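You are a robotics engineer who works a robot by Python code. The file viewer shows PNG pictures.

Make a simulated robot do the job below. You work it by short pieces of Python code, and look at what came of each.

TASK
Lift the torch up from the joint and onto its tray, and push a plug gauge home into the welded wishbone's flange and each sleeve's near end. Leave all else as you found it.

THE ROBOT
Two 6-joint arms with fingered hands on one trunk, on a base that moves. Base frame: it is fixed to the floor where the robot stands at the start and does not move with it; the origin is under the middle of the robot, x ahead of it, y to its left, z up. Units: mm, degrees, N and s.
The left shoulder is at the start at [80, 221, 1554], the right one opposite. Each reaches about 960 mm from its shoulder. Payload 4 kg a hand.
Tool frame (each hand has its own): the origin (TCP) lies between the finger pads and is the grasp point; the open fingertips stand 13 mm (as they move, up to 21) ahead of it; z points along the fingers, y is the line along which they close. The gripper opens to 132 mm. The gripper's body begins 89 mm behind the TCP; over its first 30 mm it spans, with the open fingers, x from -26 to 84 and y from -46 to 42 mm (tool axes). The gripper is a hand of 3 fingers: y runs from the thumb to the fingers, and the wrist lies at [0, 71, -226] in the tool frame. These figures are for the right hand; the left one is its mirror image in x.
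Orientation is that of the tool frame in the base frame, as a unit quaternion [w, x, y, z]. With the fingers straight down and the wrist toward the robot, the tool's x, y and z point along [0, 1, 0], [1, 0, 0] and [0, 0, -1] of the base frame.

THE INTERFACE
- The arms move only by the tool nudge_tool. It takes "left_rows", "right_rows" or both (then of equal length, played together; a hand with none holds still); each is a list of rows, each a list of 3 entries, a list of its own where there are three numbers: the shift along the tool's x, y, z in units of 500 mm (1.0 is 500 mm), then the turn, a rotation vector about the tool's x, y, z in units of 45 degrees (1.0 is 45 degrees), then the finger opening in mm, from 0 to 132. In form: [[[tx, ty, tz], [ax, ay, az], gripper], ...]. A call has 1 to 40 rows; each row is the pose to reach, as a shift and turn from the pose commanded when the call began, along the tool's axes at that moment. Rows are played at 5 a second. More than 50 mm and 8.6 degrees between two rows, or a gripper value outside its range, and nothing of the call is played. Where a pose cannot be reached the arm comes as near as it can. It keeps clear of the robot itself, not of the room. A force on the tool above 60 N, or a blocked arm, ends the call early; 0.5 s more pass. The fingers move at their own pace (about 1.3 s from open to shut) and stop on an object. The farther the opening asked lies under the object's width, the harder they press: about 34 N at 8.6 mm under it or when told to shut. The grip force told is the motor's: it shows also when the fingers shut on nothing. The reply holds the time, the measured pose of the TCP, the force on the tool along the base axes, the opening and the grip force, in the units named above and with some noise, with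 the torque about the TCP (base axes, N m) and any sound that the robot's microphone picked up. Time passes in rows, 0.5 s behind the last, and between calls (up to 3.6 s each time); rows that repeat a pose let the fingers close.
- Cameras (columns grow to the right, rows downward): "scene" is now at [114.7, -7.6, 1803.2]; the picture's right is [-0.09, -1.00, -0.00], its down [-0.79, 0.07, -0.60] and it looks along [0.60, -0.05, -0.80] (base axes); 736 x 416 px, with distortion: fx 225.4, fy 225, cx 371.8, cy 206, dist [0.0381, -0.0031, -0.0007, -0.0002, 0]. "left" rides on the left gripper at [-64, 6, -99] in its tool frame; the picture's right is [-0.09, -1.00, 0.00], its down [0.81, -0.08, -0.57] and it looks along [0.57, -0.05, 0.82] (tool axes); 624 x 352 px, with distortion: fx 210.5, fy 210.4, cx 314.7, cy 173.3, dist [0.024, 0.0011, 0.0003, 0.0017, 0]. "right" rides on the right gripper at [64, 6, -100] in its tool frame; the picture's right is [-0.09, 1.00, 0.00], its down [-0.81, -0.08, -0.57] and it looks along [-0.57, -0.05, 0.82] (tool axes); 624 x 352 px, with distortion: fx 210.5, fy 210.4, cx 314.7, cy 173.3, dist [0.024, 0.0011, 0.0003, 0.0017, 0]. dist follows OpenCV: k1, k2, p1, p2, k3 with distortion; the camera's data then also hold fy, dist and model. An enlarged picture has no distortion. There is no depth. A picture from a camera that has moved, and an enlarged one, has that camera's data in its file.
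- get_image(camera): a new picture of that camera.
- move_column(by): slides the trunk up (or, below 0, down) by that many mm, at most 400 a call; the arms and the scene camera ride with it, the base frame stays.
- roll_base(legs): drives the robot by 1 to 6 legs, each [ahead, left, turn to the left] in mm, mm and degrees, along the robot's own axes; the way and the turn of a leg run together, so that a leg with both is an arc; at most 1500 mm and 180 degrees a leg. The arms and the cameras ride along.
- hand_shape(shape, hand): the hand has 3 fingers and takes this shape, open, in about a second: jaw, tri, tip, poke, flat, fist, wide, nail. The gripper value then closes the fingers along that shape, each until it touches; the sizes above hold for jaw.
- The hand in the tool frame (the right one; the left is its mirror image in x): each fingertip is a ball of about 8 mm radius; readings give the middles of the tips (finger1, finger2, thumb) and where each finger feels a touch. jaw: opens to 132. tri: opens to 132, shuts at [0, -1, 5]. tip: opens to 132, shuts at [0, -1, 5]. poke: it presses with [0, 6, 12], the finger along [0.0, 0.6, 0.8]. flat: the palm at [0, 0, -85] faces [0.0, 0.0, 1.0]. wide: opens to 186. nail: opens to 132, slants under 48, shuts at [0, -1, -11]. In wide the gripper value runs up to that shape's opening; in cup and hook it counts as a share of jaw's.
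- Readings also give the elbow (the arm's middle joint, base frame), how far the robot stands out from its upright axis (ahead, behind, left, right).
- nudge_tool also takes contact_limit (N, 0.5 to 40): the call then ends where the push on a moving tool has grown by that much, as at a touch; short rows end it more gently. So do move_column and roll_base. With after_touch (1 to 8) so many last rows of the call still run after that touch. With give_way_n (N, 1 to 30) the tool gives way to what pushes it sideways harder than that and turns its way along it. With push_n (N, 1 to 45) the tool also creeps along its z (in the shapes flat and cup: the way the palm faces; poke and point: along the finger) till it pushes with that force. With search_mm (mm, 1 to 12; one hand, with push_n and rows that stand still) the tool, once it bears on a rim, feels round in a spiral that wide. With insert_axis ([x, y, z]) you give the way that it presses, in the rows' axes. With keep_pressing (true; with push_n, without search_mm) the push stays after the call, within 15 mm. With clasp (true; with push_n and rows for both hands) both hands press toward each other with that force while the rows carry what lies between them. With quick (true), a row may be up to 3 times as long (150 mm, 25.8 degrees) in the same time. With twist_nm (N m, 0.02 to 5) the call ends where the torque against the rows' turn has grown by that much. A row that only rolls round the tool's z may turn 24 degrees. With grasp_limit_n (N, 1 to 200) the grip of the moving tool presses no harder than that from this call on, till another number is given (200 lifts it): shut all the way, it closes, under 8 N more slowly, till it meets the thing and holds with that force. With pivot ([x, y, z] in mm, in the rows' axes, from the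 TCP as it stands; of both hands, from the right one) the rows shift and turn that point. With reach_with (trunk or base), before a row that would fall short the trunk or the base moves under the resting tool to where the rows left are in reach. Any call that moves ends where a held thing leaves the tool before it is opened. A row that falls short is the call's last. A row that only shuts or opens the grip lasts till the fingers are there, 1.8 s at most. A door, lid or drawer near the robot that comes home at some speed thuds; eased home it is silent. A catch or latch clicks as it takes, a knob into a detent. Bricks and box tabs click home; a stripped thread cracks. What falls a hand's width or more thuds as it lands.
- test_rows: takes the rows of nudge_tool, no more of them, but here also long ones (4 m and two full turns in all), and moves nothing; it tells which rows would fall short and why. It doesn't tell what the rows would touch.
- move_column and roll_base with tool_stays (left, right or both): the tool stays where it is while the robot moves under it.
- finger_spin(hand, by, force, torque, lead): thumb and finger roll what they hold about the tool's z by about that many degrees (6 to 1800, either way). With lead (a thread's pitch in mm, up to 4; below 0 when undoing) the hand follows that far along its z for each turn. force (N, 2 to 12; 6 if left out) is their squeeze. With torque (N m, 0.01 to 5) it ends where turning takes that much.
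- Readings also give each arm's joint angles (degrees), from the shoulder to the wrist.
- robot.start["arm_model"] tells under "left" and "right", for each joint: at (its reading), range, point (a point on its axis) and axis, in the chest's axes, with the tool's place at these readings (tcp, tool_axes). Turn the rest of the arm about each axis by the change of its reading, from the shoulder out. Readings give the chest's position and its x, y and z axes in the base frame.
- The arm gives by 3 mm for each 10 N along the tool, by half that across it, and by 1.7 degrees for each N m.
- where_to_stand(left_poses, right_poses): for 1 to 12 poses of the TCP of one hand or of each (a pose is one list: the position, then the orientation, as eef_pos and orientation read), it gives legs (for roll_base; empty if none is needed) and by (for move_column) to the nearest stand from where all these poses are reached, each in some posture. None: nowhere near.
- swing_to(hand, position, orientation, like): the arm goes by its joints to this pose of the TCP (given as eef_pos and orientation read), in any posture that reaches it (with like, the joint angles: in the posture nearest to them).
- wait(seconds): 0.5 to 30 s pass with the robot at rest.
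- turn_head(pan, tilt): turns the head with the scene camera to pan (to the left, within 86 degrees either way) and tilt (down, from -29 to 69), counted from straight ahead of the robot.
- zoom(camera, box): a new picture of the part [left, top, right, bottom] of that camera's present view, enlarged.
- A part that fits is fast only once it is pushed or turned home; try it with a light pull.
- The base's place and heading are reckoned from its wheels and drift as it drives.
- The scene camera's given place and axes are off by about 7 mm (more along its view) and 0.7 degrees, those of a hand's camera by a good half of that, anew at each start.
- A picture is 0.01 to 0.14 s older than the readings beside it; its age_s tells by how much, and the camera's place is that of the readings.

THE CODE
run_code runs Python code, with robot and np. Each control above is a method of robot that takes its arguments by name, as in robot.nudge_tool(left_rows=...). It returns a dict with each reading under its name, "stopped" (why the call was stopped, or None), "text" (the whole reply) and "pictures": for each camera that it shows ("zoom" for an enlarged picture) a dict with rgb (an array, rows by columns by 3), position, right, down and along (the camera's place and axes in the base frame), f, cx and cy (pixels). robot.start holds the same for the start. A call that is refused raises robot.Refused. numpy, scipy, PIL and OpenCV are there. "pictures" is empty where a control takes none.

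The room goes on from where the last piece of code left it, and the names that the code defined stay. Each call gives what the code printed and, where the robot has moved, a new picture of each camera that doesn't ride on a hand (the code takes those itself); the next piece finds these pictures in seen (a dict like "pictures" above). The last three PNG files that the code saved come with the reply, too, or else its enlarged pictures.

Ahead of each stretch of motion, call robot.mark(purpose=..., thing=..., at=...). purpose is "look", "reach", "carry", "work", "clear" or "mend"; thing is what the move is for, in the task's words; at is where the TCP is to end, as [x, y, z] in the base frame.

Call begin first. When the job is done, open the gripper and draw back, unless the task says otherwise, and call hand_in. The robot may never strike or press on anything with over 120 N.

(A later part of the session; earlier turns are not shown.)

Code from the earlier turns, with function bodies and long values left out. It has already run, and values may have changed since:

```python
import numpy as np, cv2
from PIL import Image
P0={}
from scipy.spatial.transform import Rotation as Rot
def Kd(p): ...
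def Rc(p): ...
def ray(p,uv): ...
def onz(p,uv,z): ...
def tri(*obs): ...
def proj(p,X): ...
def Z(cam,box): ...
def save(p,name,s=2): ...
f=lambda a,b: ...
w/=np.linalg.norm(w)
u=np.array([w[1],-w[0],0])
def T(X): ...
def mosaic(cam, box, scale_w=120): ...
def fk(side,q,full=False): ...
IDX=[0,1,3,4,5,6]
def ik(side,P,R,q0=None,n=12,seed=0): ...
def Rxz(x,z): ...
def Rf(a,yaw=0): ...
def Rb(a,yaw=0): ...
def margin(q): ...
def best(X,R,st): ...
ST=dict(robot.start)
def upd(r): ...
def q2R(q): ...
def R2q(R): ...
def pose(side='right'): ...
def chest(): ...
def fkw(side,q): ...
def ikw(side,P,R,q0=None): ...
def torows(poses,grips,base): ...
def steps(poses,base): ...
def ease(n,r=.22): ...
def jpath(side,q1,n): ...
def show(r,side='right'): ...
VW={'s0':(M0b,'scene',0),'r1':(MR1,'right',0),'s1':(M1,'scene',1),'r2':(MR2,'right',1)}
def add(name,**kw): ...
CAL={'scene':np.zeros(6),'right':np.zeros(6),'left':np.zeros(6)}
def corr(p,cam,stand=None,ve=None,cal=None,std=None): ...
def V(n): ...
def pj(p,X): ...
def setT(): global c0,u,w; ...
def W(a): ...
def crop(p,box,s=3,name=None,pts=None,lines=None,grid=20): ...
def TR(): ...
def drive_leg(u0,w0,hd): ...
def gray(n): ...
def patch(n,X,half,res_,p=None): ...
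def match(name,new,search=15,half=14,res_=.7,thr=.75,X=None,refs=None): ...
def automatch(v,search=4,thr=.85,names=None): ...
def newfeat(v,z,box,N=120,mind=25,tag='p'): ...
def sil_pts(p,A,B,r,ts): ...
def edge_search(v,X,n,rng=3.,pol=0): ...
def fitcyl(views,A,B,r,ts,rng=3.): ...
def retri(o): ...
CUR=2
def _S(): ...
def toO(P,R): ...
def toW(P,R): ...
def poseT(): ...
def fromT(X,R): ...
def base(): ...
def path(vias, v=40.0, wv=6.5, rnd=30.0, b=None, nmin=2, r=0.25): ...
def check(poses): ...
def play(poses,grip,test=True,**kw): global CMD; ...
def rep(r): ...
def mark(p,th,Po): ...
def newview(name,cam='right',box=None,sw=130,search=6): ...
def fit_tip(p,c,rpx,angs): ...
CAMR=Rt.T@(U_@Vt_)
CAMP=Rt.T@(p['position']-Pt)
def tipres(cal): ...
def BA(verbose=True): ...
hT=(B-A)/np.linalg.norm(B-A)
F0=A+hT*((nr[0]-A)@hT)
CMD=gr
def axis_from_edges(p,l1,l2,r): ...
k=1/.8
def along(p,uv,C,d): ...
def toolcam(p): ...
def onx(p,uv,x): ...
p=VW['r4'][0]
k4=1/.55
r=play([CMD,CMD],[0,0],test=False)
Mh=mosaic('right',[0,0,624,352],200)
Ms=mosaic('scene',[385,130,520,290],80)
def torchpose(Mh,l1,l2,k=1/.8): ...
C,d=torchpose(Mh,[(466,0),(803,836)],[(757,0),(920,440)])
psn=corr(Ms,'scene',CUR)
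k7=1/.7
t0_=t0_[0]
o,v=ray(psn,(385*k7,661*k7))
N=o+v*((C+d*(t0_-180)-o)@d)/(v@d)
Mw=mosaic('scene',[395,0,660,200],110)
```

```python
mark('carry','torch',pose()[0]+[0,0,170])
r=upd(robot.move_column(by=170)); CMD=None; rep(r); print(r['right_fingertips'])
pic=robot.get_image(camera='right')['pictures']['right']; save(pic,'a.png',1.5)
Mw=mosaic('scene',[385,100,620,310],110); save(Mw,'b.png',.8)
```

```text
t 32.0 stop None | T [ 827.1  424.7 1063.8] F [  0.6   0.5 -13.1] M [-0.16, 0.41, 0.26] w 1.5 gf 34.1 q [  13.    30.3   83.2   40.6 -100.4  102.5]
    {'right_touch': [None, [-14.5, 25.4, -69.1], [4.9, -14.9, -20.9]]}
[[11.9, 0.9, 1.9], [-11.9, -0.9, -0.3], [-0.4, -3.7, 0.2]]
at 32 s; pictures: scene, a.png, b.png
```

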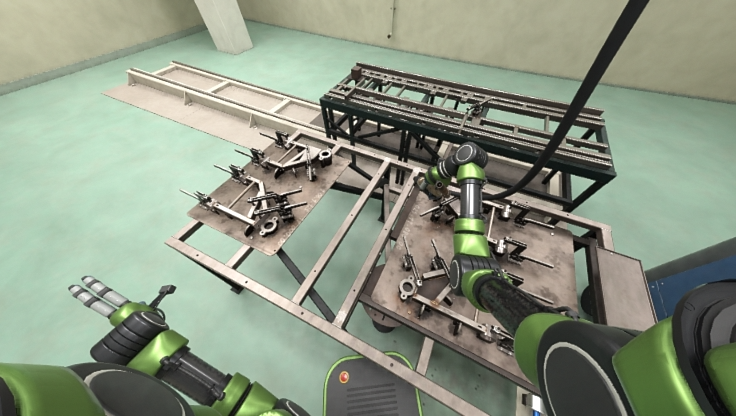

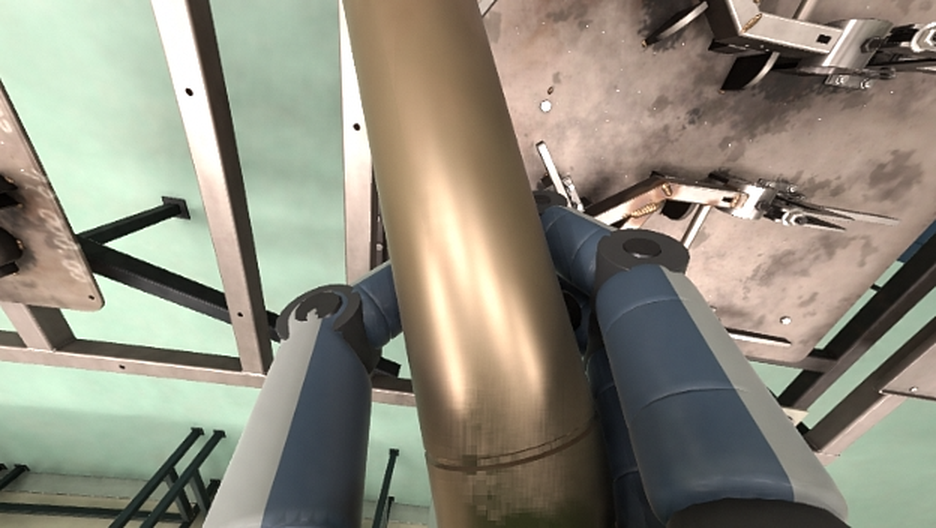

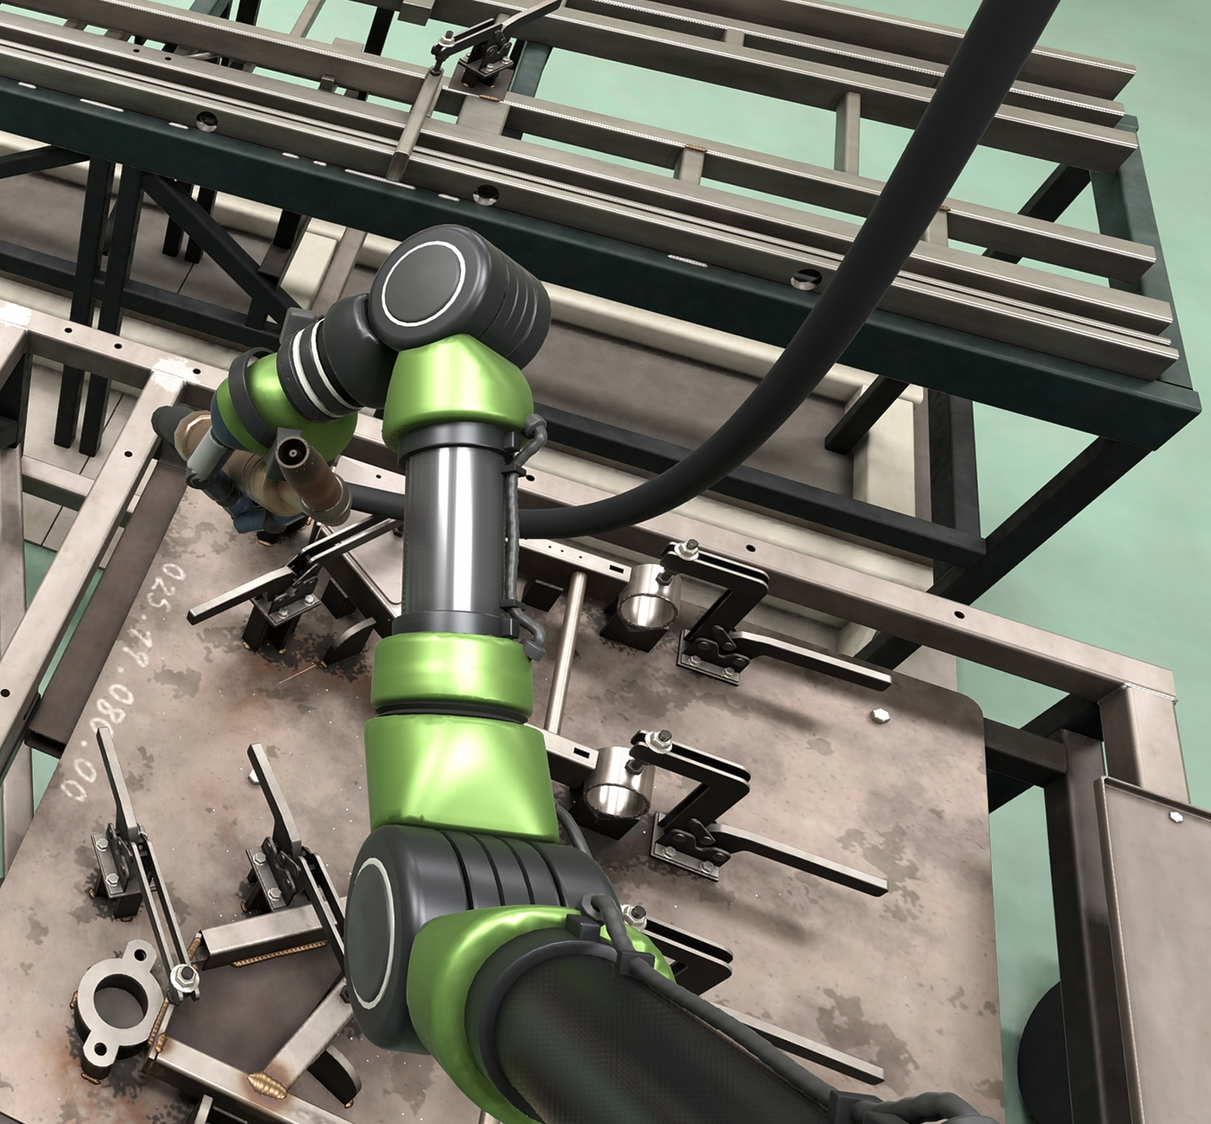

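```python
Mh=mosaic('right',[0,0,624,352],200); save(Mh,'a.png',.8)
Ms=mosaic('scene',[400,150,480,230],70); save(Ms,'b.png',1)
```

```text
at 32 s; pictures: a.png, b.png
```

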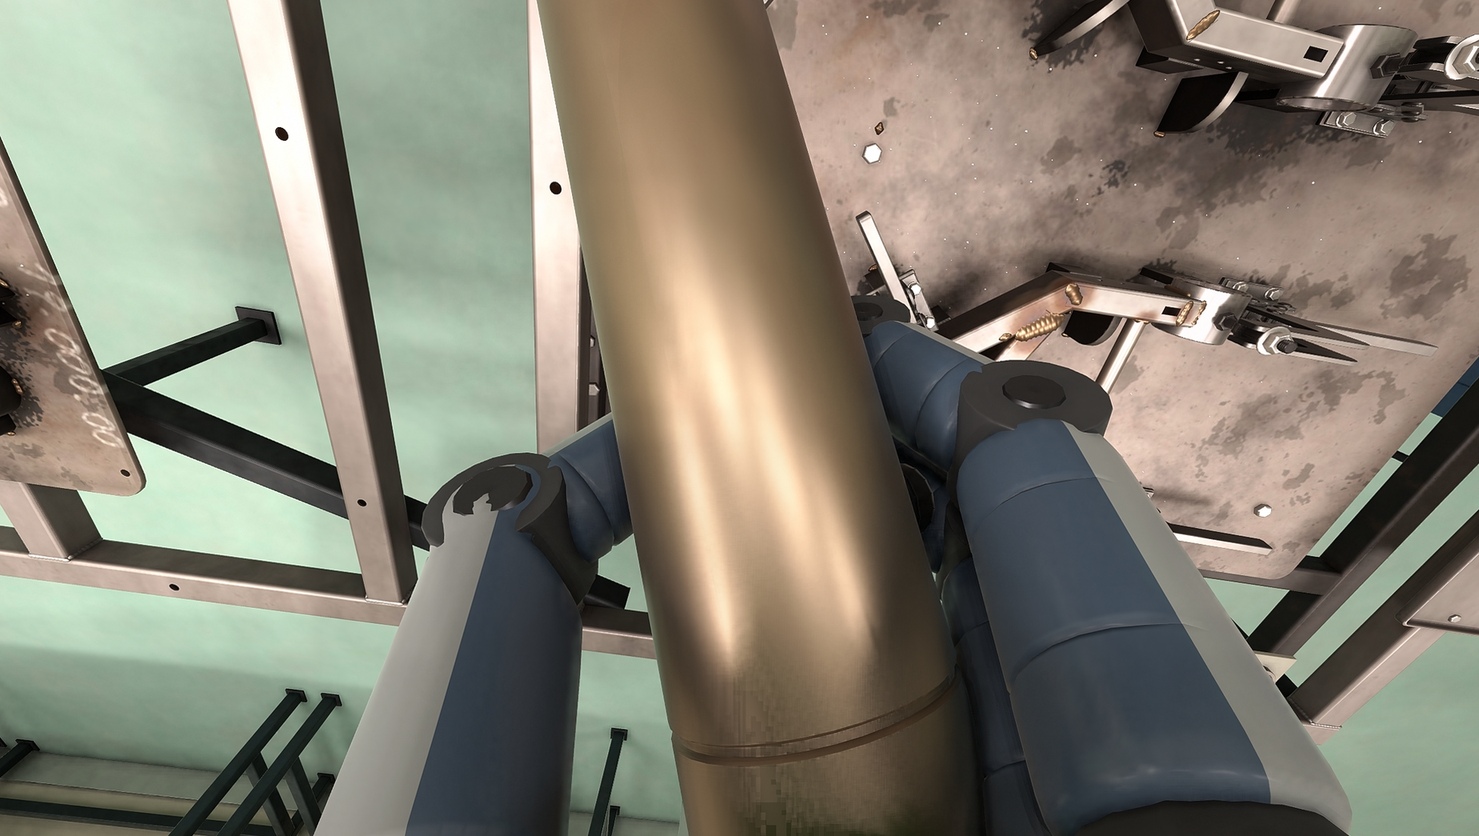

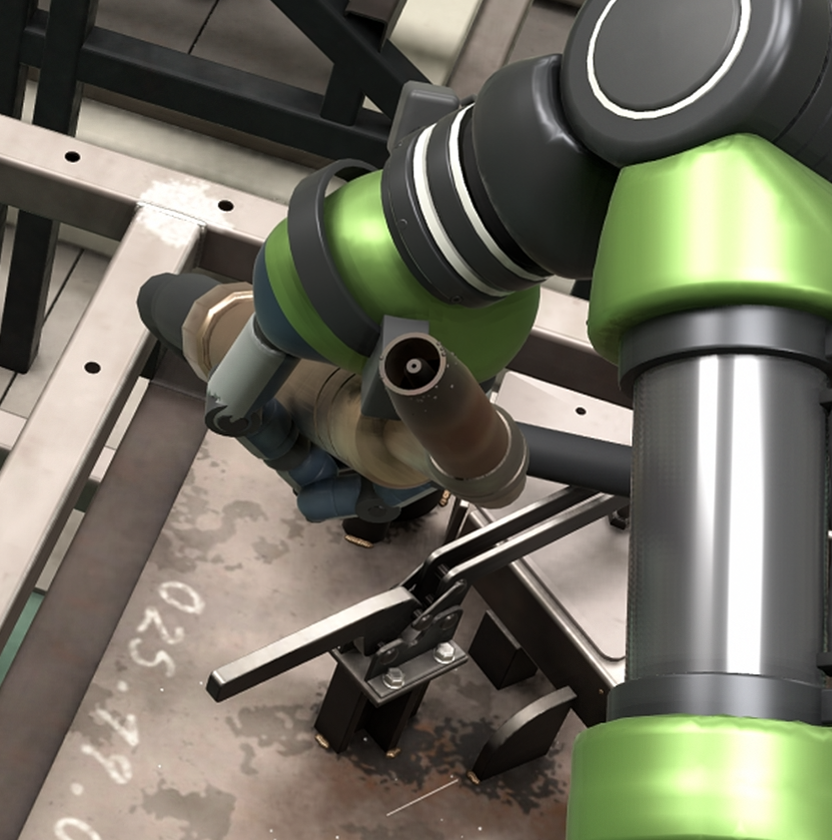

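```python
C,d=torchpose(Mh,[(538,0),(677,760)],[(766,0),(925,545)])
ph=corr(Mh,'right',CUR); Pw,Rw=toW(*pose())
def on_cyl(p,uv,C,d,r):
    o,v=ray(p,uv); a=v-d*(v@d); b=(o-C)-d*((o-C)@d); A_=a@a;B_=2*a@b;C_=b@b-r*r; s_=(-B_-np.sqrt(max(0,B_*B_-4*A_*C_)))/(2*A_); return o+v*s_
for uv in [(700,752),(770,750),(850,735),(920,706)]:
    X=on_cyl(ph,np.array(uv)*k,C,d,19.43); print('groove along',(X-C)@d)
print('knob',along(ph,(918*k,497*k),C,d))
# groove's place on the handle from the earlier view
X=on_cyl(V('r4'),(815*k4,541*k4),F0,hT,19.43); print('groove1',(X-F0)@hT); X=on_cyl(V('r4'),(818*k4,567*k4),F0,hT,19.43); print('groove2',(X-F0)@hT)
psn=corr(Ms,'scene',CUR); print('rear ring',along(psn,(228,325),C,d),'front',along(psn,(395,447),C,d))
for t in (-80,-60,-40,-20,0,40): print(t,Rw.T@(C+d*t-Pw))
```

```text
axis pt in tool [ 23.   -2.7 -22.7] dir in tool [0.683, -0.162, 0.712] T [ 845.6  432.6 1089.3] yaw 27.3 pitch -38.3
groove along -51.302110334560545
groove along -50.89385806051089
groove along -50.9923159207794
groove along -50.96585132599312
knob (np.float64(-30.027408022372), np.float64(20.311369778977067))
groove1 44.88049552356169
groove2 31.1679140415624
rear ring (np.float64(160.52707337309874), np.float64(0.7566203881425507)) front (np.float64(-87.80080092439161), np.float64(5.823928593464264))
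-80 [-31.7  10.2 -79.7]
-60 [-18.    7.  -65.4]
-40 [ -4.3   3.7 -51.2]
-20 [  9.3   0.5 -36.9]
0 [ 23.   -2.7 -22.7]
40 [50.3 -9.2  5.8]
at 32 s; pictures: none, as the robot has not moved
```

```python
X0,R0=poseT(); print(X0)
v1=fromT(np.array([822,385,1060.]),Rf(23,17)); v2=fromT(np.array([812,220,1050.]),Rf(26,17))
ps=path([v1,v2],v=18,wv=3,rnd=40); check(ps)
mark('carry','torch',v2[0])
r=play(ps,0); print(r['right_fingertips'])
Mh=mosaic('right',[0,0,624,352],200); save(Mh,'a.png',.8)
Mw=mosaic('scene',[385,100,660,310],110); save(Mw,'b.png',.7)
```

```text
[ 827.1  424.7 1063.8]
rows 18 steps [17.9  3. ] ik err 0.0 min margin 10 [  37.7   13.7  102.3   48.5 -104.8   74.7] last [  37.7   13.7  102.3   48.5 -104.8   74.7]
t 36.5 stop None | T [ 811.9  220.9 1047.9] F [  7.3   9.1 -15.6] M [-1.22, 2.21, -0.94] w 0.0 gf 34.4 q [  36.6   13.7  103.1   46.  -104.6   78.1]
    {'right_touch': [[12.8, 11.3, -4.0], [-8.3, 24.2, -34.1], [3.8, -7.8, -18.7]], 'the right forearm leant on something, up to 9 N': ''}
[[12.4, 5.1, 5.9], [-11.9, -1.1, 1.0], [-0.7, 1.1, -0.4]]
at 37 s; pictures: scene, a.png, b.png
```

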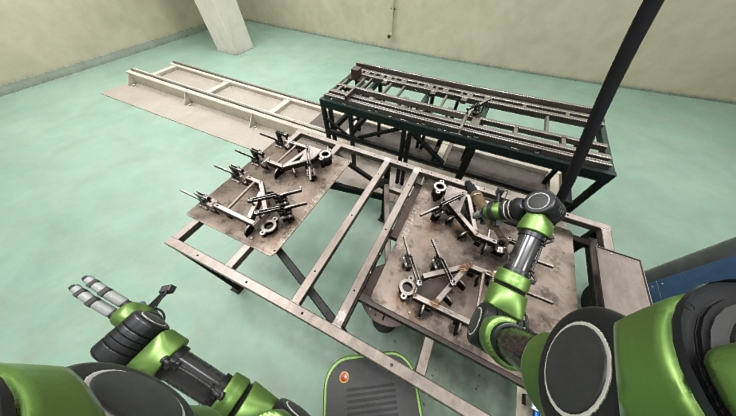

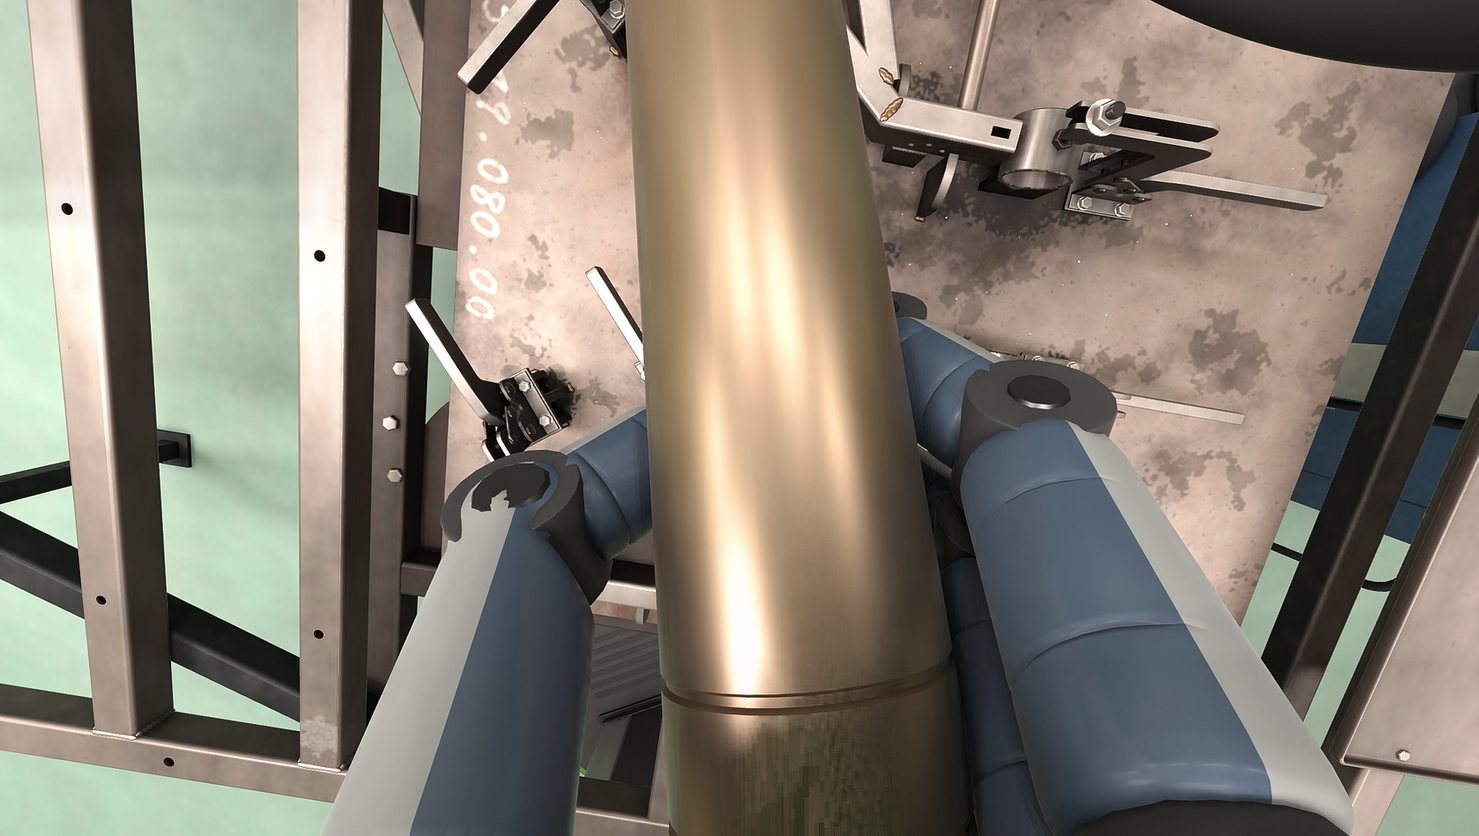

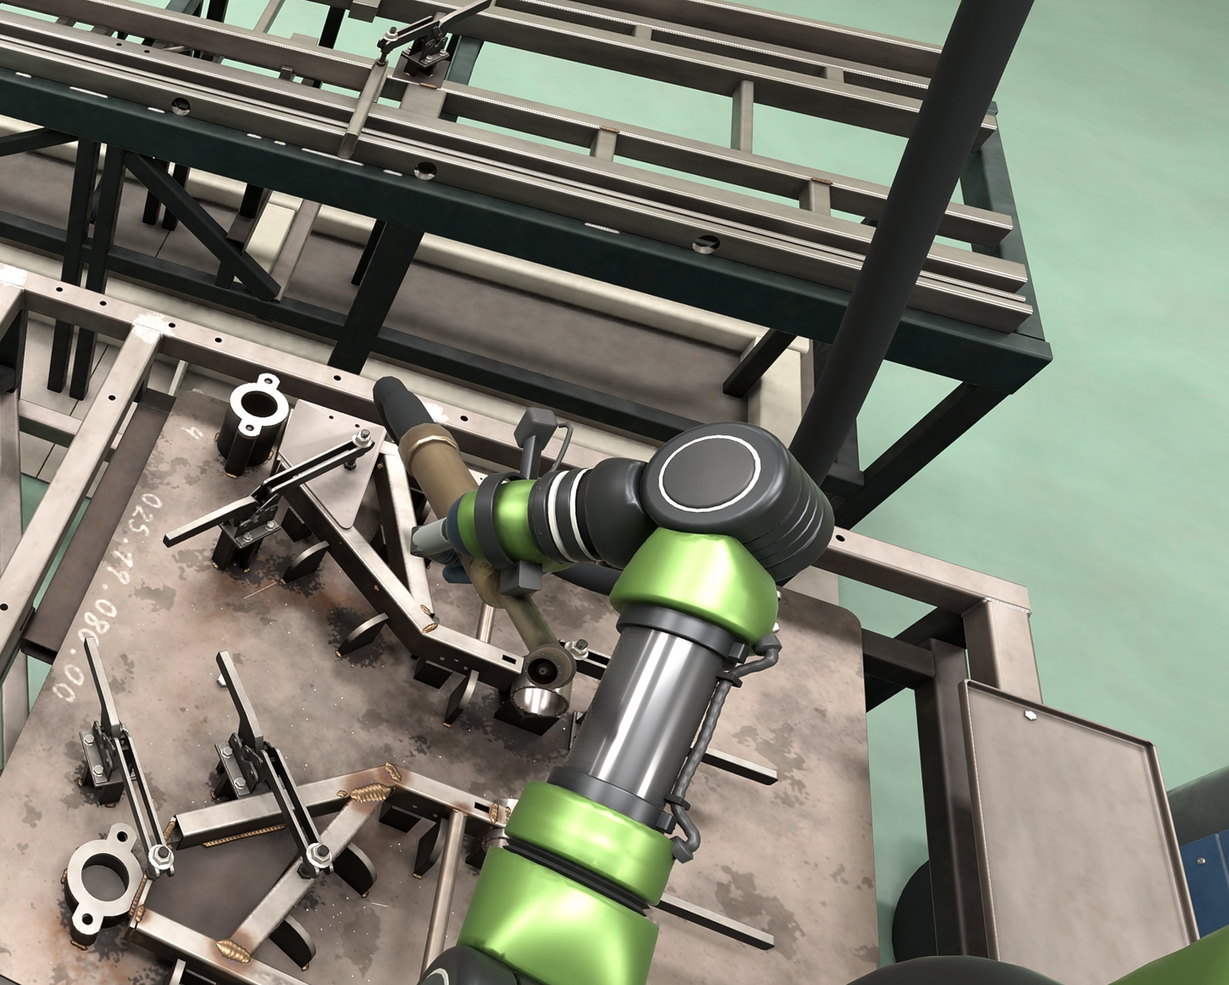

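```python
C,d=torchpose(Mh,[(626,0),(661,680)],[(841,0),(940,590)])
ph=corr(Mh,'right',CUR); Pw,Rw=toW(*pose()); psn=corr(Mw,'scene',CUR)
tg=np.mean([(on_cyl(ph,np.array(uv)*k,C,d,19.43)-C)@d for uv in [(700,699),(780,705),(870,690)]]); print('groove',tg); t0_=tg-44.9
o,v=ray(psn,(544*k7,665*k7)); N=o+v*((C+d*(t0_-180)-o)@d)/(v@d); print('nozzle',T(N),np.linalg.norm(np.cross(N-C,d)),'boot end',T(C+d*(t0_+327)))
jp=[toW(a,np.eye(3))[0] for a in fkw('right',ST['right_joint angles'])[2]]; print('elbow',T(jp[3]),T(jp[4]),'wrist',T(jp[5]))
fa=(jp[5]-jp[4])/np.linalg.norm(jp[5]-jp[4]); print('nozzle-forearm',np.linalg.norm(np.cross(N-jp[5],fa)),(N-jp[5])@fa)
# nozzle from its size (tip dia ~ 16)
def byw(p,a,b,dia):
    o,v1=ray(p,a);_,v2=ray(p,b); an=np.arccos(v1@v2); m=(v1+v2)/np.linalg.norm(v1+v2); return o+m*dia/2/np.sin(an/2)
print('hose dia', np.arccos(ray(V('s1'),(410,205))[1]@ray(V('s1'),(447,210))[1])*np.linalg.norm(W((1068,333,980))-V('s1')['position']))
for a,b in [((957,20),(1022,43)),((895,190),(950,212)),((845,320),(893,342)),((803,422),(843,443)),((592,563),(586,590))]:
    print('hose',T(byw(psn,np.array(a)*k7,np.array(b)*k7,29)))
Ms=mosaic('scene',[455,170,585,290],80); save(Ms,'b.png',1)
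z=Z('right',[424,0,624,112]); save(z,'a.png',1.5)
```

```text
axis pt in tool [ 22.3   2.5 -20. ] dir in tool [0.67, -0.028, 0.742] T [ 824.4  222.2 1075.2] yaw 15.9 pitch -24.4
groove -50.09339252225896
nozzle [ 592.4  215.2 1244.8] 83.83210839108865 boot end [1027.6  280.1  979.4]
elbow [ 414.8  163.  1138. ] [ 529.   151.9 1153.5] wrist [ 735.8  131.8 1258.2]
nozzle-forearm 88.92157681922599 -140.67229046798414
hose dia 27.888250551475387
hose [ 893.7  134.4 1463.2]
hose [ 923.9   91.4 1355. ]
hose [ 936.1   56.6 1255.4]
hose [ 986.4    6.  1127. ]
hose [1060.7   32.3  805.1]
at 37 s; pictures: b.png, a.png
```

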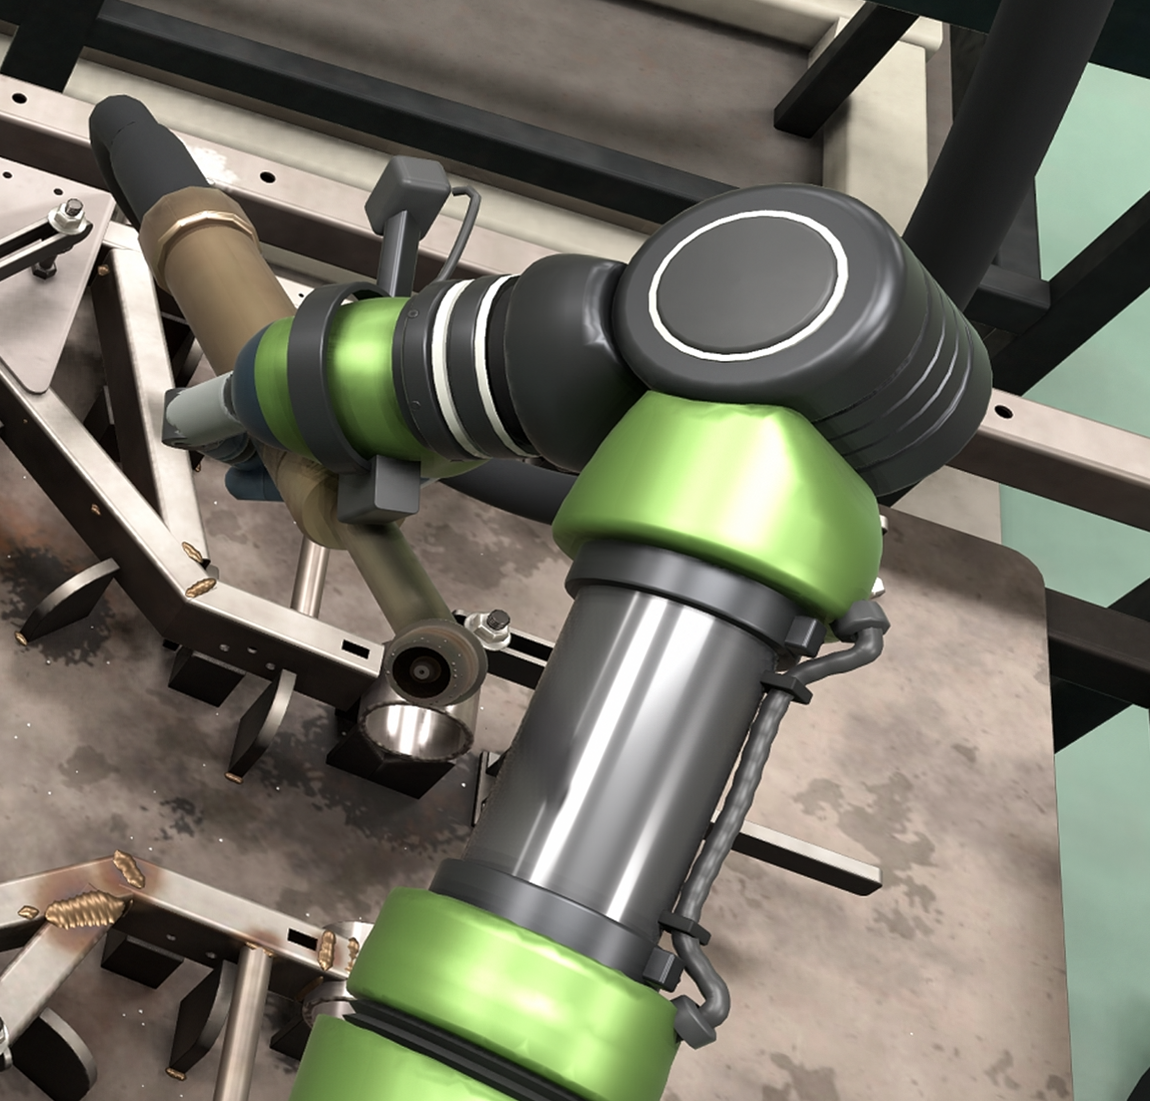

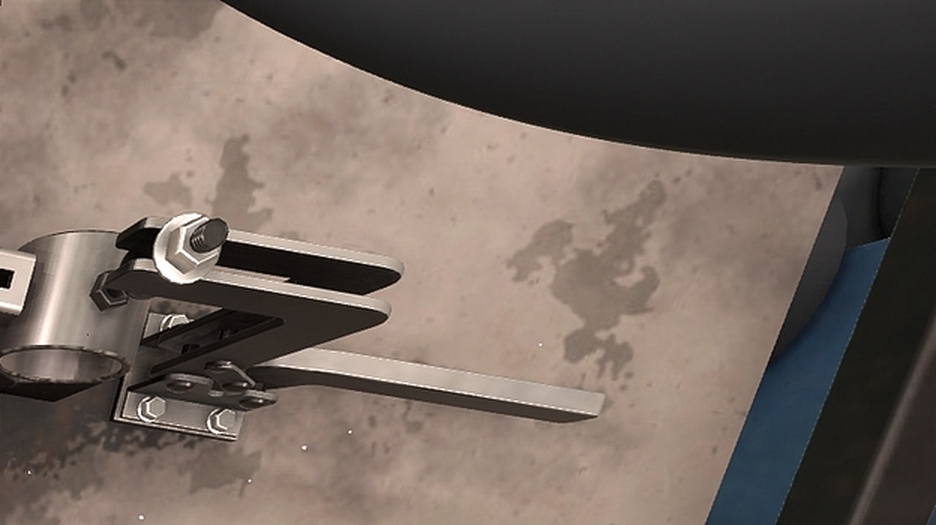

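```python
def torch_model(C,d,t0,N):
    Pw,Rw=toW(*pose()); Ct=Rw.T@(C+d*t0-Pw); dt=Rw.T@d; Nt=Rw.T@(N-Pw); B=Ct-dt*70
    return dict(front=Ct,d=dt,neck=np.array([Ct+(B-Ct)*s_ for s_ in (0,.5,1)]+[B+(Nt-B)*s_ for s_ in (.25,.5,.75,1)]),boot=Ct+dt*327)
TM=torch_model(C,d,t0_,N); print(TM)
def clr(X,R,st,q0=(36,14,0,103,46,-104,78)):
    u0,w0,hd,h=st; Rz=Rot.from_euler('z',-hd,degrees=True).as_matrix()
    P=Rz@np.array([X[0]-u0,X[1]-w0,0])+np.array([-5,0,X[2]-h]); Rr=Rz@R
    q,e=ik('right',P,Rr,q0=q0); _,_,pts=fk('right',q,True); a,b=pts[4],pts[5]; fa=(b-a)/np.linalg.norm(b-a)
    nk=P+TM['neck']@Rr.T; dd=np.linalg.norm(np.cross(nk-b,fa),axis=1)
    dT=R@TM['d']
    return 'clr %.0f e %.0f'%(dd.min(),e),np.round(q[IDX]).astype(int).tolist(),'pitch %.0f yaw %.0f'%(np.degrees(np.arcsin(dT[2])),np.degrees(np.arctan2(dT[1],dT[0]))),'boot',np.round(X+R@TM['boot']).tolist()
stA=(105,322,31,1495)
print('now',clr(poseT()[0],poseT()[1],stA))
for X,a,y in [((812,220,1048),26,0),((812,220,1048),38,5),((812,220,1000),38,5),((812,280,1000),38,5),((812,220,960),45,5),((812,100,1000),38,5),((812,100,960),45,5),((800,-35,960),45,5),((800,-35,1000),38,5)]:
    print(X,a,y,clr(np.array(X,float),Rf(a,y),stA))
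for st in [(115,-100,31,1325),(115,-100,31,1400),(115,-100,31,1495),(115,-150,20,1400)]:
  for X,a,y in [((800,-457,760),26,7),((800,-457,760),45,7),((800,-457,850),35,7),((800,-457,850),45,7)]:
    print(st,X,a,y,clr(np.array(X,float),Rf(a,y),st))
```

```text
{'front': array([-41.3,   5.2, -90.5]), 'd': array([ 0.7, -0. ,  0.7]), 'neck': array([[ -41.3,    5.2,  -90.5],
       [ -64.8,    6.2, -116.5],
       [ -88.2,    7.2, -142.5],
       [ -95.3,   -6.1, -173.6],
       [-102.5,  -19.4, -204.7],
       [-109.6,  -32.6, -235.8],
       [-116.7,  -45.9, -266.9]]), 'boot': array([177.6,  -4. , 152.2])}
now ('clr 55 e 0', [36, 14, 101, 46, -104, 78], 'pitch -24 yaw 16', 'boot', [1028.0, 280.0, 979.0])
(812, 220, 1048) 26 0 ('clr 87 e 0', [34, 10, 106, 41, -92, 88], 'pitch -22 yaw 2', 'boot', [1038.0, 224.0, 989.0])
(812, 220, 1048) 38 5 ('clr 85 e 0', [36, 4, 109, 46, -86, 73], 'pitch -10 yaw 7', 'boot', [1044.0, 244.0, 1037.0])
(812, 220, 1000) 38 5 ('clr 89 e 0', [36, 2, 103, 47, -80, 68], 'pitch -10 yaw 7', 'boot', [1044.0, 244.0, 989.0])
(812, 280, 1000) 38 5 ('clr 105 e 0', [28, 2, 103, 43, -74, 74], 'pitch -10 yaw 7', 'boot', [1044.0, 304.0, 989.0])
(812, 220, 960) 45 5 ('clr 101 e 0', [37, -1, 97, 51, -70, 55], 'pitch -3 yaw 7', 'boot', [1044.0, 244.0, 978.0])
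(812, 100, 1000) 38 5 ('clr 51 e 0', [53, 7, 98, 52, -92, 57], 'pitch -10 yaw 7', 'boot', [1044.0, 124.0, 989.0])
(812, 100, 960) 45 5 ('clr 63 e 0', [54, 3, 92, 56, -83, 44], 'pitch -3 yaw 7', 'boot', [1044.0, 124.0, 978.0])
(800, -35, 960) 45 5 ('clr 45 e 0', [70, 13, 80, 57, -95, 33], 'pitch -3 yaw 7', 'boot', [1032.0, -11.0, 978.0])
(800, -35, 1000) 38 5 ('clr 8 e 0', [69, 15, 86, 54, -102, 45], 'pitch -10 yaw 7', 'boot', [1032.0, -11.0, 989.0])
(115, -100, 31, 1325) (800, -457, 760) 26 7 ('clr 7 e 0', [66, 20, 73, 46, -102, 44], 'pitch -22 yaw 9', 'boot', [1024.0, -425.0, 701.0])
(115, -100, 31, 1325) (800, -457, 760) 45 7 ('clr 59 e 0', [71, 13, 75, 57, -95, 27], 'pitch -3 yaw 9', 'boot', [1031.0, -425.0, 778.0])
(115, -100, 31, 1325) (800, -457, 850) 35 7 ('clr 14 e 0', [69, 17, 89, 53, -108, 49], 'pitch -13 yaw 9', 'boot', [1031.0, -425.0, 827.0])
(115, -100, 31, 1325) (800, -457, 850) 45 7 ('clr 16 e 0', [71, 13, 90, 59, -103, 40], 'pitch -3 yaw 9', 'boot', [1031.0, -425.0, 868.0])
(115, -100, 31, 1400) (800, -457, 760) 26 7 ('clr 48 e 0', [66, 22, 56, 44, -92, 34], 'pitch -22 yaw 9', 'boot', [1024.0, -425.0, 701.0])
(115, -100, 31, 1400) (800, -457, 760) 45 7 ('clr 97 e 0', [71, 17, 57, 56, -87, 15], 'pitch -3 yaw 9', 'boot', [1031.0, -425.0, 778.0])
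(115, -100, 31, 1400) (800, -457, 850) 35 7 ('clr 22 e 0', [69, 16, 78, 51, -100, 39], 'pitch -13 yaw 9', 'boot', [1031.0, -425.0, 827.0])
(115, -100, 31, 1400) (800, -457, 850) 45 7 ('clr 51 e 0', [71, 13, 78, 57, -97, 29], 'pitch -3 yaw 9', 'boot', [1031.0, -425.0, 868.0])
(115, -100, 31, 1495) (800, -457, 760) 26 7 ('clr 118 e 10', [66, 37, 12, 47, -70, 14], 'pitch -22 yaw 9', 'boot', [1024.0, -425.0, 701.0])
(115, -100, 31, 1495) (800, -457, 760) 45 7 ('clr 121 e 14', [71, 33, 12, 61, -69, -9], 'pitch -3 yaw 9', 'boot', [1031.0, -425.0, 778.0])
(115, -100, 31, 1495) (800, -457, 850) 35 7 ('clr 73 e 0', [69, 19, 56, 50, -89, 25], 'pitch -13 yaw 9', 'boot', [1031.0, -425.0, 827.0])
(115, -100, 31, 1495) (800, -457, 850) 45 7 ('clr 100 e 0', [71, 17, 55, 56, -86, 14], 'pitch -3 yaw 9', 'boot', [1031.0, -425.0, 868.0])
(115, -150, 20, 1400) (800, -457, 760) 26 7 ('clr 54 e 0', [45, 19, 60, 46, -86, 42], 'pitch -22 yaw 9', 'boot', [1024.0, -425.0, 701.0])
(115, -150, 20, 1400) (800, -457, 760) 45 7 ('clr 96 e 0', [50, 13, 62, 59, -79, 22], 'pitch -3 yaw 9', 'boot', [1031.0, -425.0, 778.0])
(115, -150, 20, 1400) (800, -457, 850) 35 7 ('clr 35 e 0', [47, 13, 82, 51, -93, 46], 'pitch -13 yaw 9', 'boot', [1031.0, -425.0, 827.0])
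(115, -150, 20, 1400) (800, -457, 850) 45 7 ('clr 55 e 0', [50, 9, 82, 57, -88, 36], 'pitch -3 yaw 9', 'boot', [1031.0, -425.0, 868.0])
at 37 s; pictures: none, as the robot has not moved
```

```python
v2=fromT(np.array([812,222,1003.]),Rf(38,4))
ps=path([v2],v=14,wv=3); check(ps)
mark('mend','torch',v2[0])
r=play(ps,0); print(r['right_fingertips'])
Mh=mosaic('right',[0,0,624,352],200); save(Mh,'a.png',.8)
Mw=mosaic('scene',[385,100,660,310],110); save(Mw,'b.png',.7)
```

```text
rows 8 steps [7.3 2.7] ik err 0.0 min margin 12 [  37.6   13.2  102.2   48.1 -103.4   74.3] last [ 36.    2.1 104.5  46.  -79.6  69.5]
t 39.1 stop None | T [ 811.3  221.  1001.6] F [  0.7   1.6 -14.9] M [0.0, 1.3, 0.19] w 0.0 gf 33.9 q [ 36.3   1.2 105.5  46.3 -79.3  70. ]
    {'right_touch': [[11.8, 10.5, -4.5], [-12.7, 24.1, -65.8], [4.2, -9.6, -17.8]], 'the right forearm leant on something, up to 9 N': ''}
[[11.8, 3.5, 4.6], [-11.9, -1.1, 1.0], [-0.7, 1.1, -0.4]]
at 39 s; pictures: scene, a.png, b.png
```

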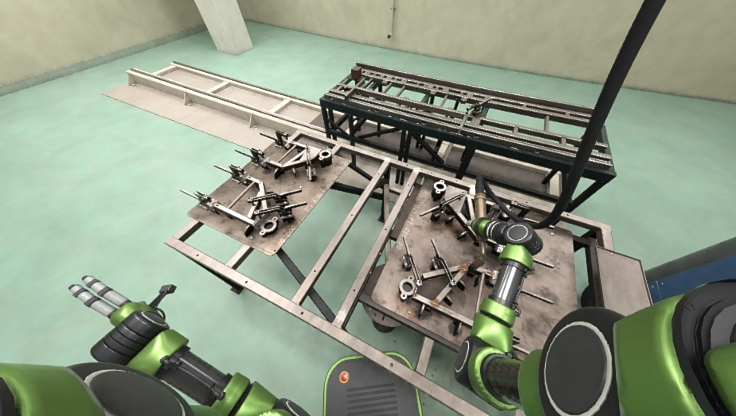

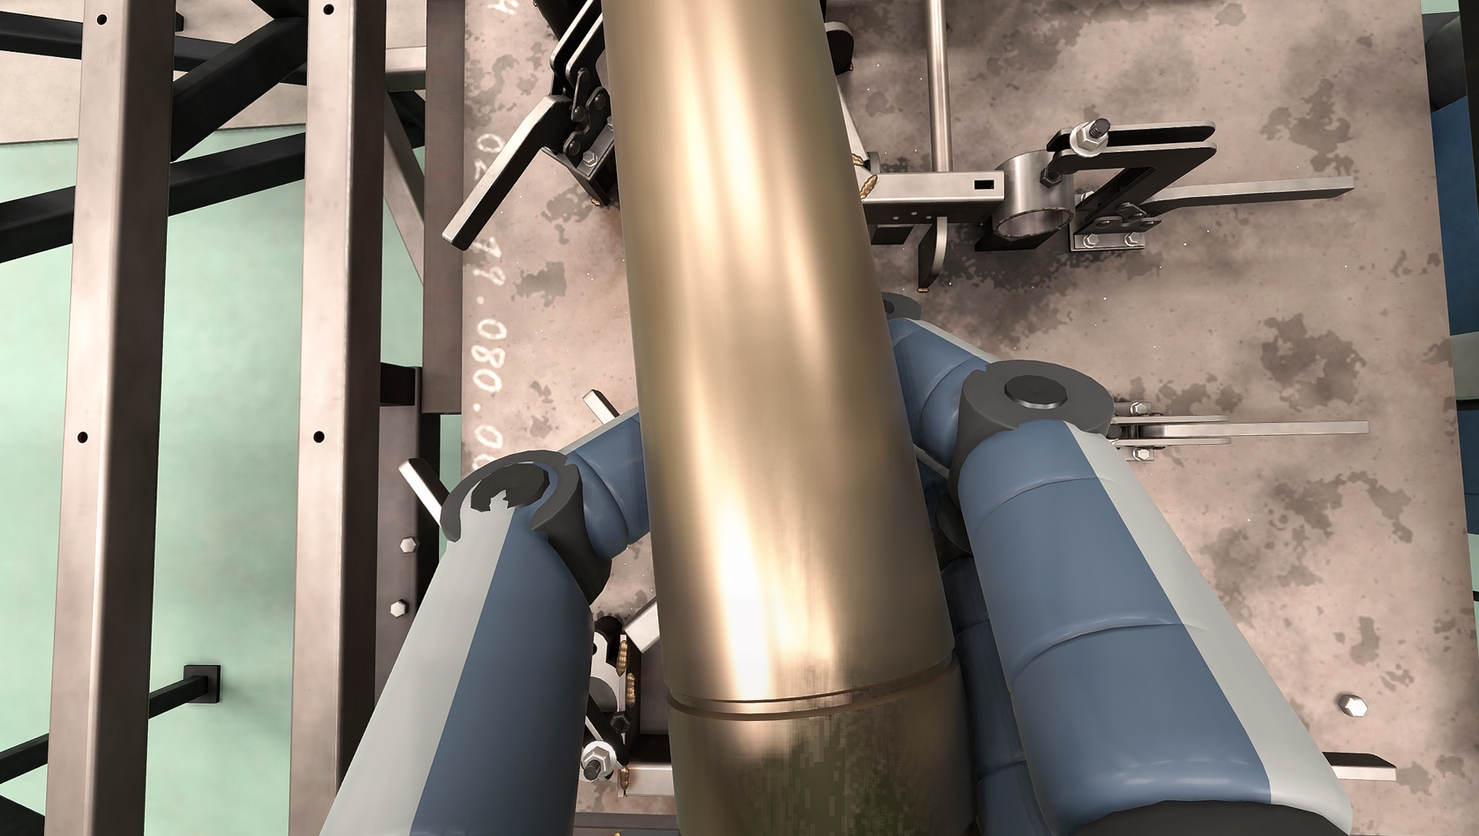

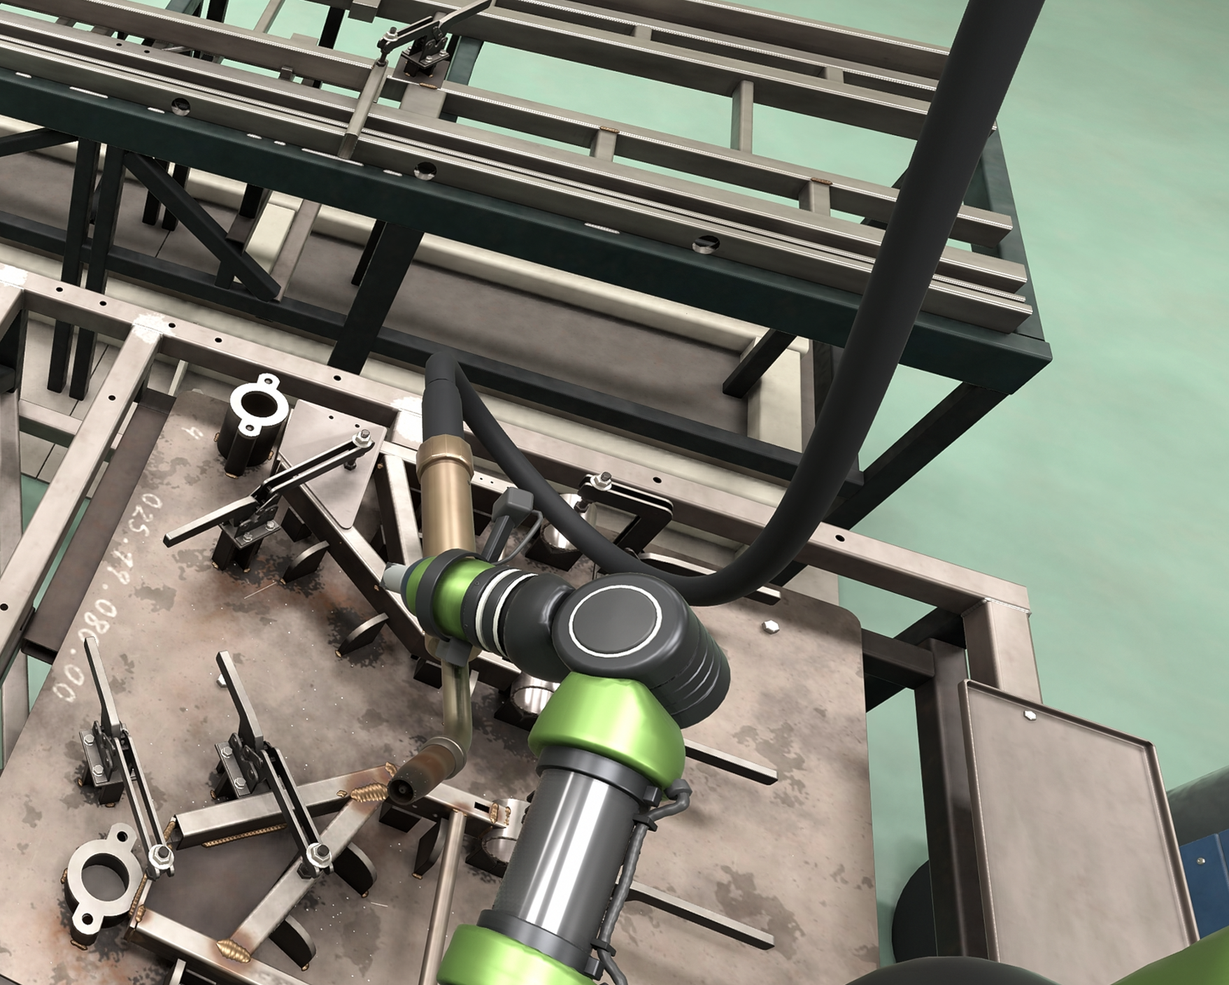

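```python
C,d=torchpose(Mh,[(603,0),(667,690)],[(817,0),(945,610)])
ph=corr(Mh,'right',CUR); psn=corr(Mw,'scene',CUR)
tg=np.mean([(on_cyl(ph,np.array(uv)*k,C,d,19.43)-C)@d for uv in [(700,705),(780,710),(870,690)]]); print('groove',tg); t0_=tg-44.9
o,v=ray(psn,(401*k7,792*k7)); N=o+v*((C+d*(t0_-180)-o)@d)/(v@d); print('nozzle',T(N),np.linalg.norm(np.cross(N-C,d)),'boot end',T(C+d*(t0_+327)))
TM=torch_model(C,d,t0_,N)
for a,b in [((965,10),(1035,32)),((890,215),(945,237)),((835,390),(880,405)),((775,510),(810,530)),((700,577),(703,606)),((590,525),(575,545)),((505,440),(487,452))]:
    print('hose',T(byw(psn,np.array(a)*k7,np.array(b)*k7,28)))
for X,a,y in [((812,220,1002),38,4),((700,230,1000),38,4),((620,230,1000),38,4),((580,240,1000),38,4),((620,180,990),38,4)]:
    print(X,a,y,clr(np.array(X,float),Rf(a,y),stA))
stB=(115,-100,31,1495)
for X,a,y in [((630,-190,1000),38,4),((700,-290,950),42,5),((750,-380,900),45,6),((800,-457,850),45,7)]:
    print(X,a,y,clr(np.array(X,float),Rf(a,y),stB))
```

```text
axis pt in tool [ 23.2  -0.2 -20.9] dir in tool [0.666, -0.073, 0.742] T [ 816.7  221.2 1032.3] yaw 7.6 pitch -9.9
groove -49.58988106817689
nozzle [ 550.7  243.2 1135. ] 80.262219433701 boot end [1043.7  251.6  992.4]
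hose [ 844.4  152.  1488.4]
hose [ 891.    97.9 1358.1]
hose [ 985.5    6.9 1166.7]
hose [ 991.9  -30.4 1028.4]
hose [1031.8  -43.5  869.4]
hose [1188.2   15.7  728.6]
hose [1434.2   90.8  588.2]
(812, 220, 1002) 38 4 ('clr 86 e 0', [36, 2, 104, 46, -79, 69], 'pitch -10 yaw 8', 'boot', [1044.0, 254.0, 992.0])
(700, 230, 1000) 38 4 ('clr 86 e 0', [36, -15, 120, 46, -79, 68], 'pitch -10 yaw 8', 'boot', [932.0, 264.0, 990.0])
(620, 230, 1000) 38 4 ('clr 85 e 0', [38, -28, 129, 48, -78, 64], 'pitch -10 yaw 8', 'boot', [852.0, 264.0, 990.0])
(580, 240, 1000) 38 4 ('clr 91 e 0', [36, -35, 133, 48, -74, 63], 'pitch -10 yaw 8', 'boot', [812.0, 274.0, 990.0])
(620, 180, 990) 38 4 ('clr 51 e 0', [52, -26, 127, 51, -87, 55], 'pitch -10 yaw 8', 'boot', [852.0, 214.0, 980.0])
(630, -190, 1000) 38 4 ('clr 86 e 0', [38, -28, 129, 47, -78, 65], 'pitch -10 yaw 8', 'boot', [862.0, -156.0, 990.0])
(700, -290, 950) 42 5 ('clr 50 e 0', [57, -14, 110, 55, -87, 44], 'pitch -6 yaw 9', 'boot', [931.0, -252.0, 956.0])
(750, -380, 900) 45 6 ('clr 69 e 0', [67, -1, 87, 57, -90, 28], 'pitch -3 yaw 10', 'boot', [980.0, -338.0, 919.0])
(800, -457, 850) 45 7 ('clr 103 e 0', [71, 17, 55, 56, -86, 14], 'pitch -3 yaw 11', 'boot', [1029.0, -411.0, 869.0])
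at 39 s; pictures: none, as the robot has not moved
```

```python
v2=fromT(np.array([625,245,1003.]),Rf(38,4))
ps=path([v2],v=20,wv=3); check(ps)
mark('carry','torch',v2[0])
r=play(ps,0); print(r['right_fingertips'])
Mh=mosaic('right',[0,0,624,352],200); save(Mh,'a.png',.6)
Mw=mosaic('scene',[385,60,660,330],120); save(Mw,'b.png',.7)
```

```text
rows 12 steps [19.5  0. ] ik err 0.0 min margin 17 [ 34.  -27.6 130.1  45.8 -75.5  67.9] last [ 34.  -27.6 130.1  45.8 -75.5  67.9]
right hand would fall short: row 10, 11, 12 (row 10: the arm would meet the robot's body; short by 13.0 mm and 0.0 degrees; no clear posture reaches the last pose from here; it does with the base 71.0 mm ahead and 71.0 to the left; it does with the tool turned by [0.0, 13.0, -7.0] degrees about the base axes; with reach_with the robot looks for a place from which the rows are in reach)
right fingertips at the last pose, as now bent (base frame): [[1400.0, -20.0, 1004.0], [1387.0, -3.0, 991.0], [1393.0, -10.0, 1000.0]]
Traceback (most recent call last):
  File "code48", line 5, in <module>
    r=play(ps,0); print(r['right_fingertips'])
  File "code27", line 34, in play
    if 'every row is in reach' not in t: print(t); raise RuntimeError('not in reach')
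                                                   ^^^^^^^^^^^^^^^^^^^^^^^^^^^^^^^^^^
RuntimeError: not in reach
at 39 s; pictures: scene
```

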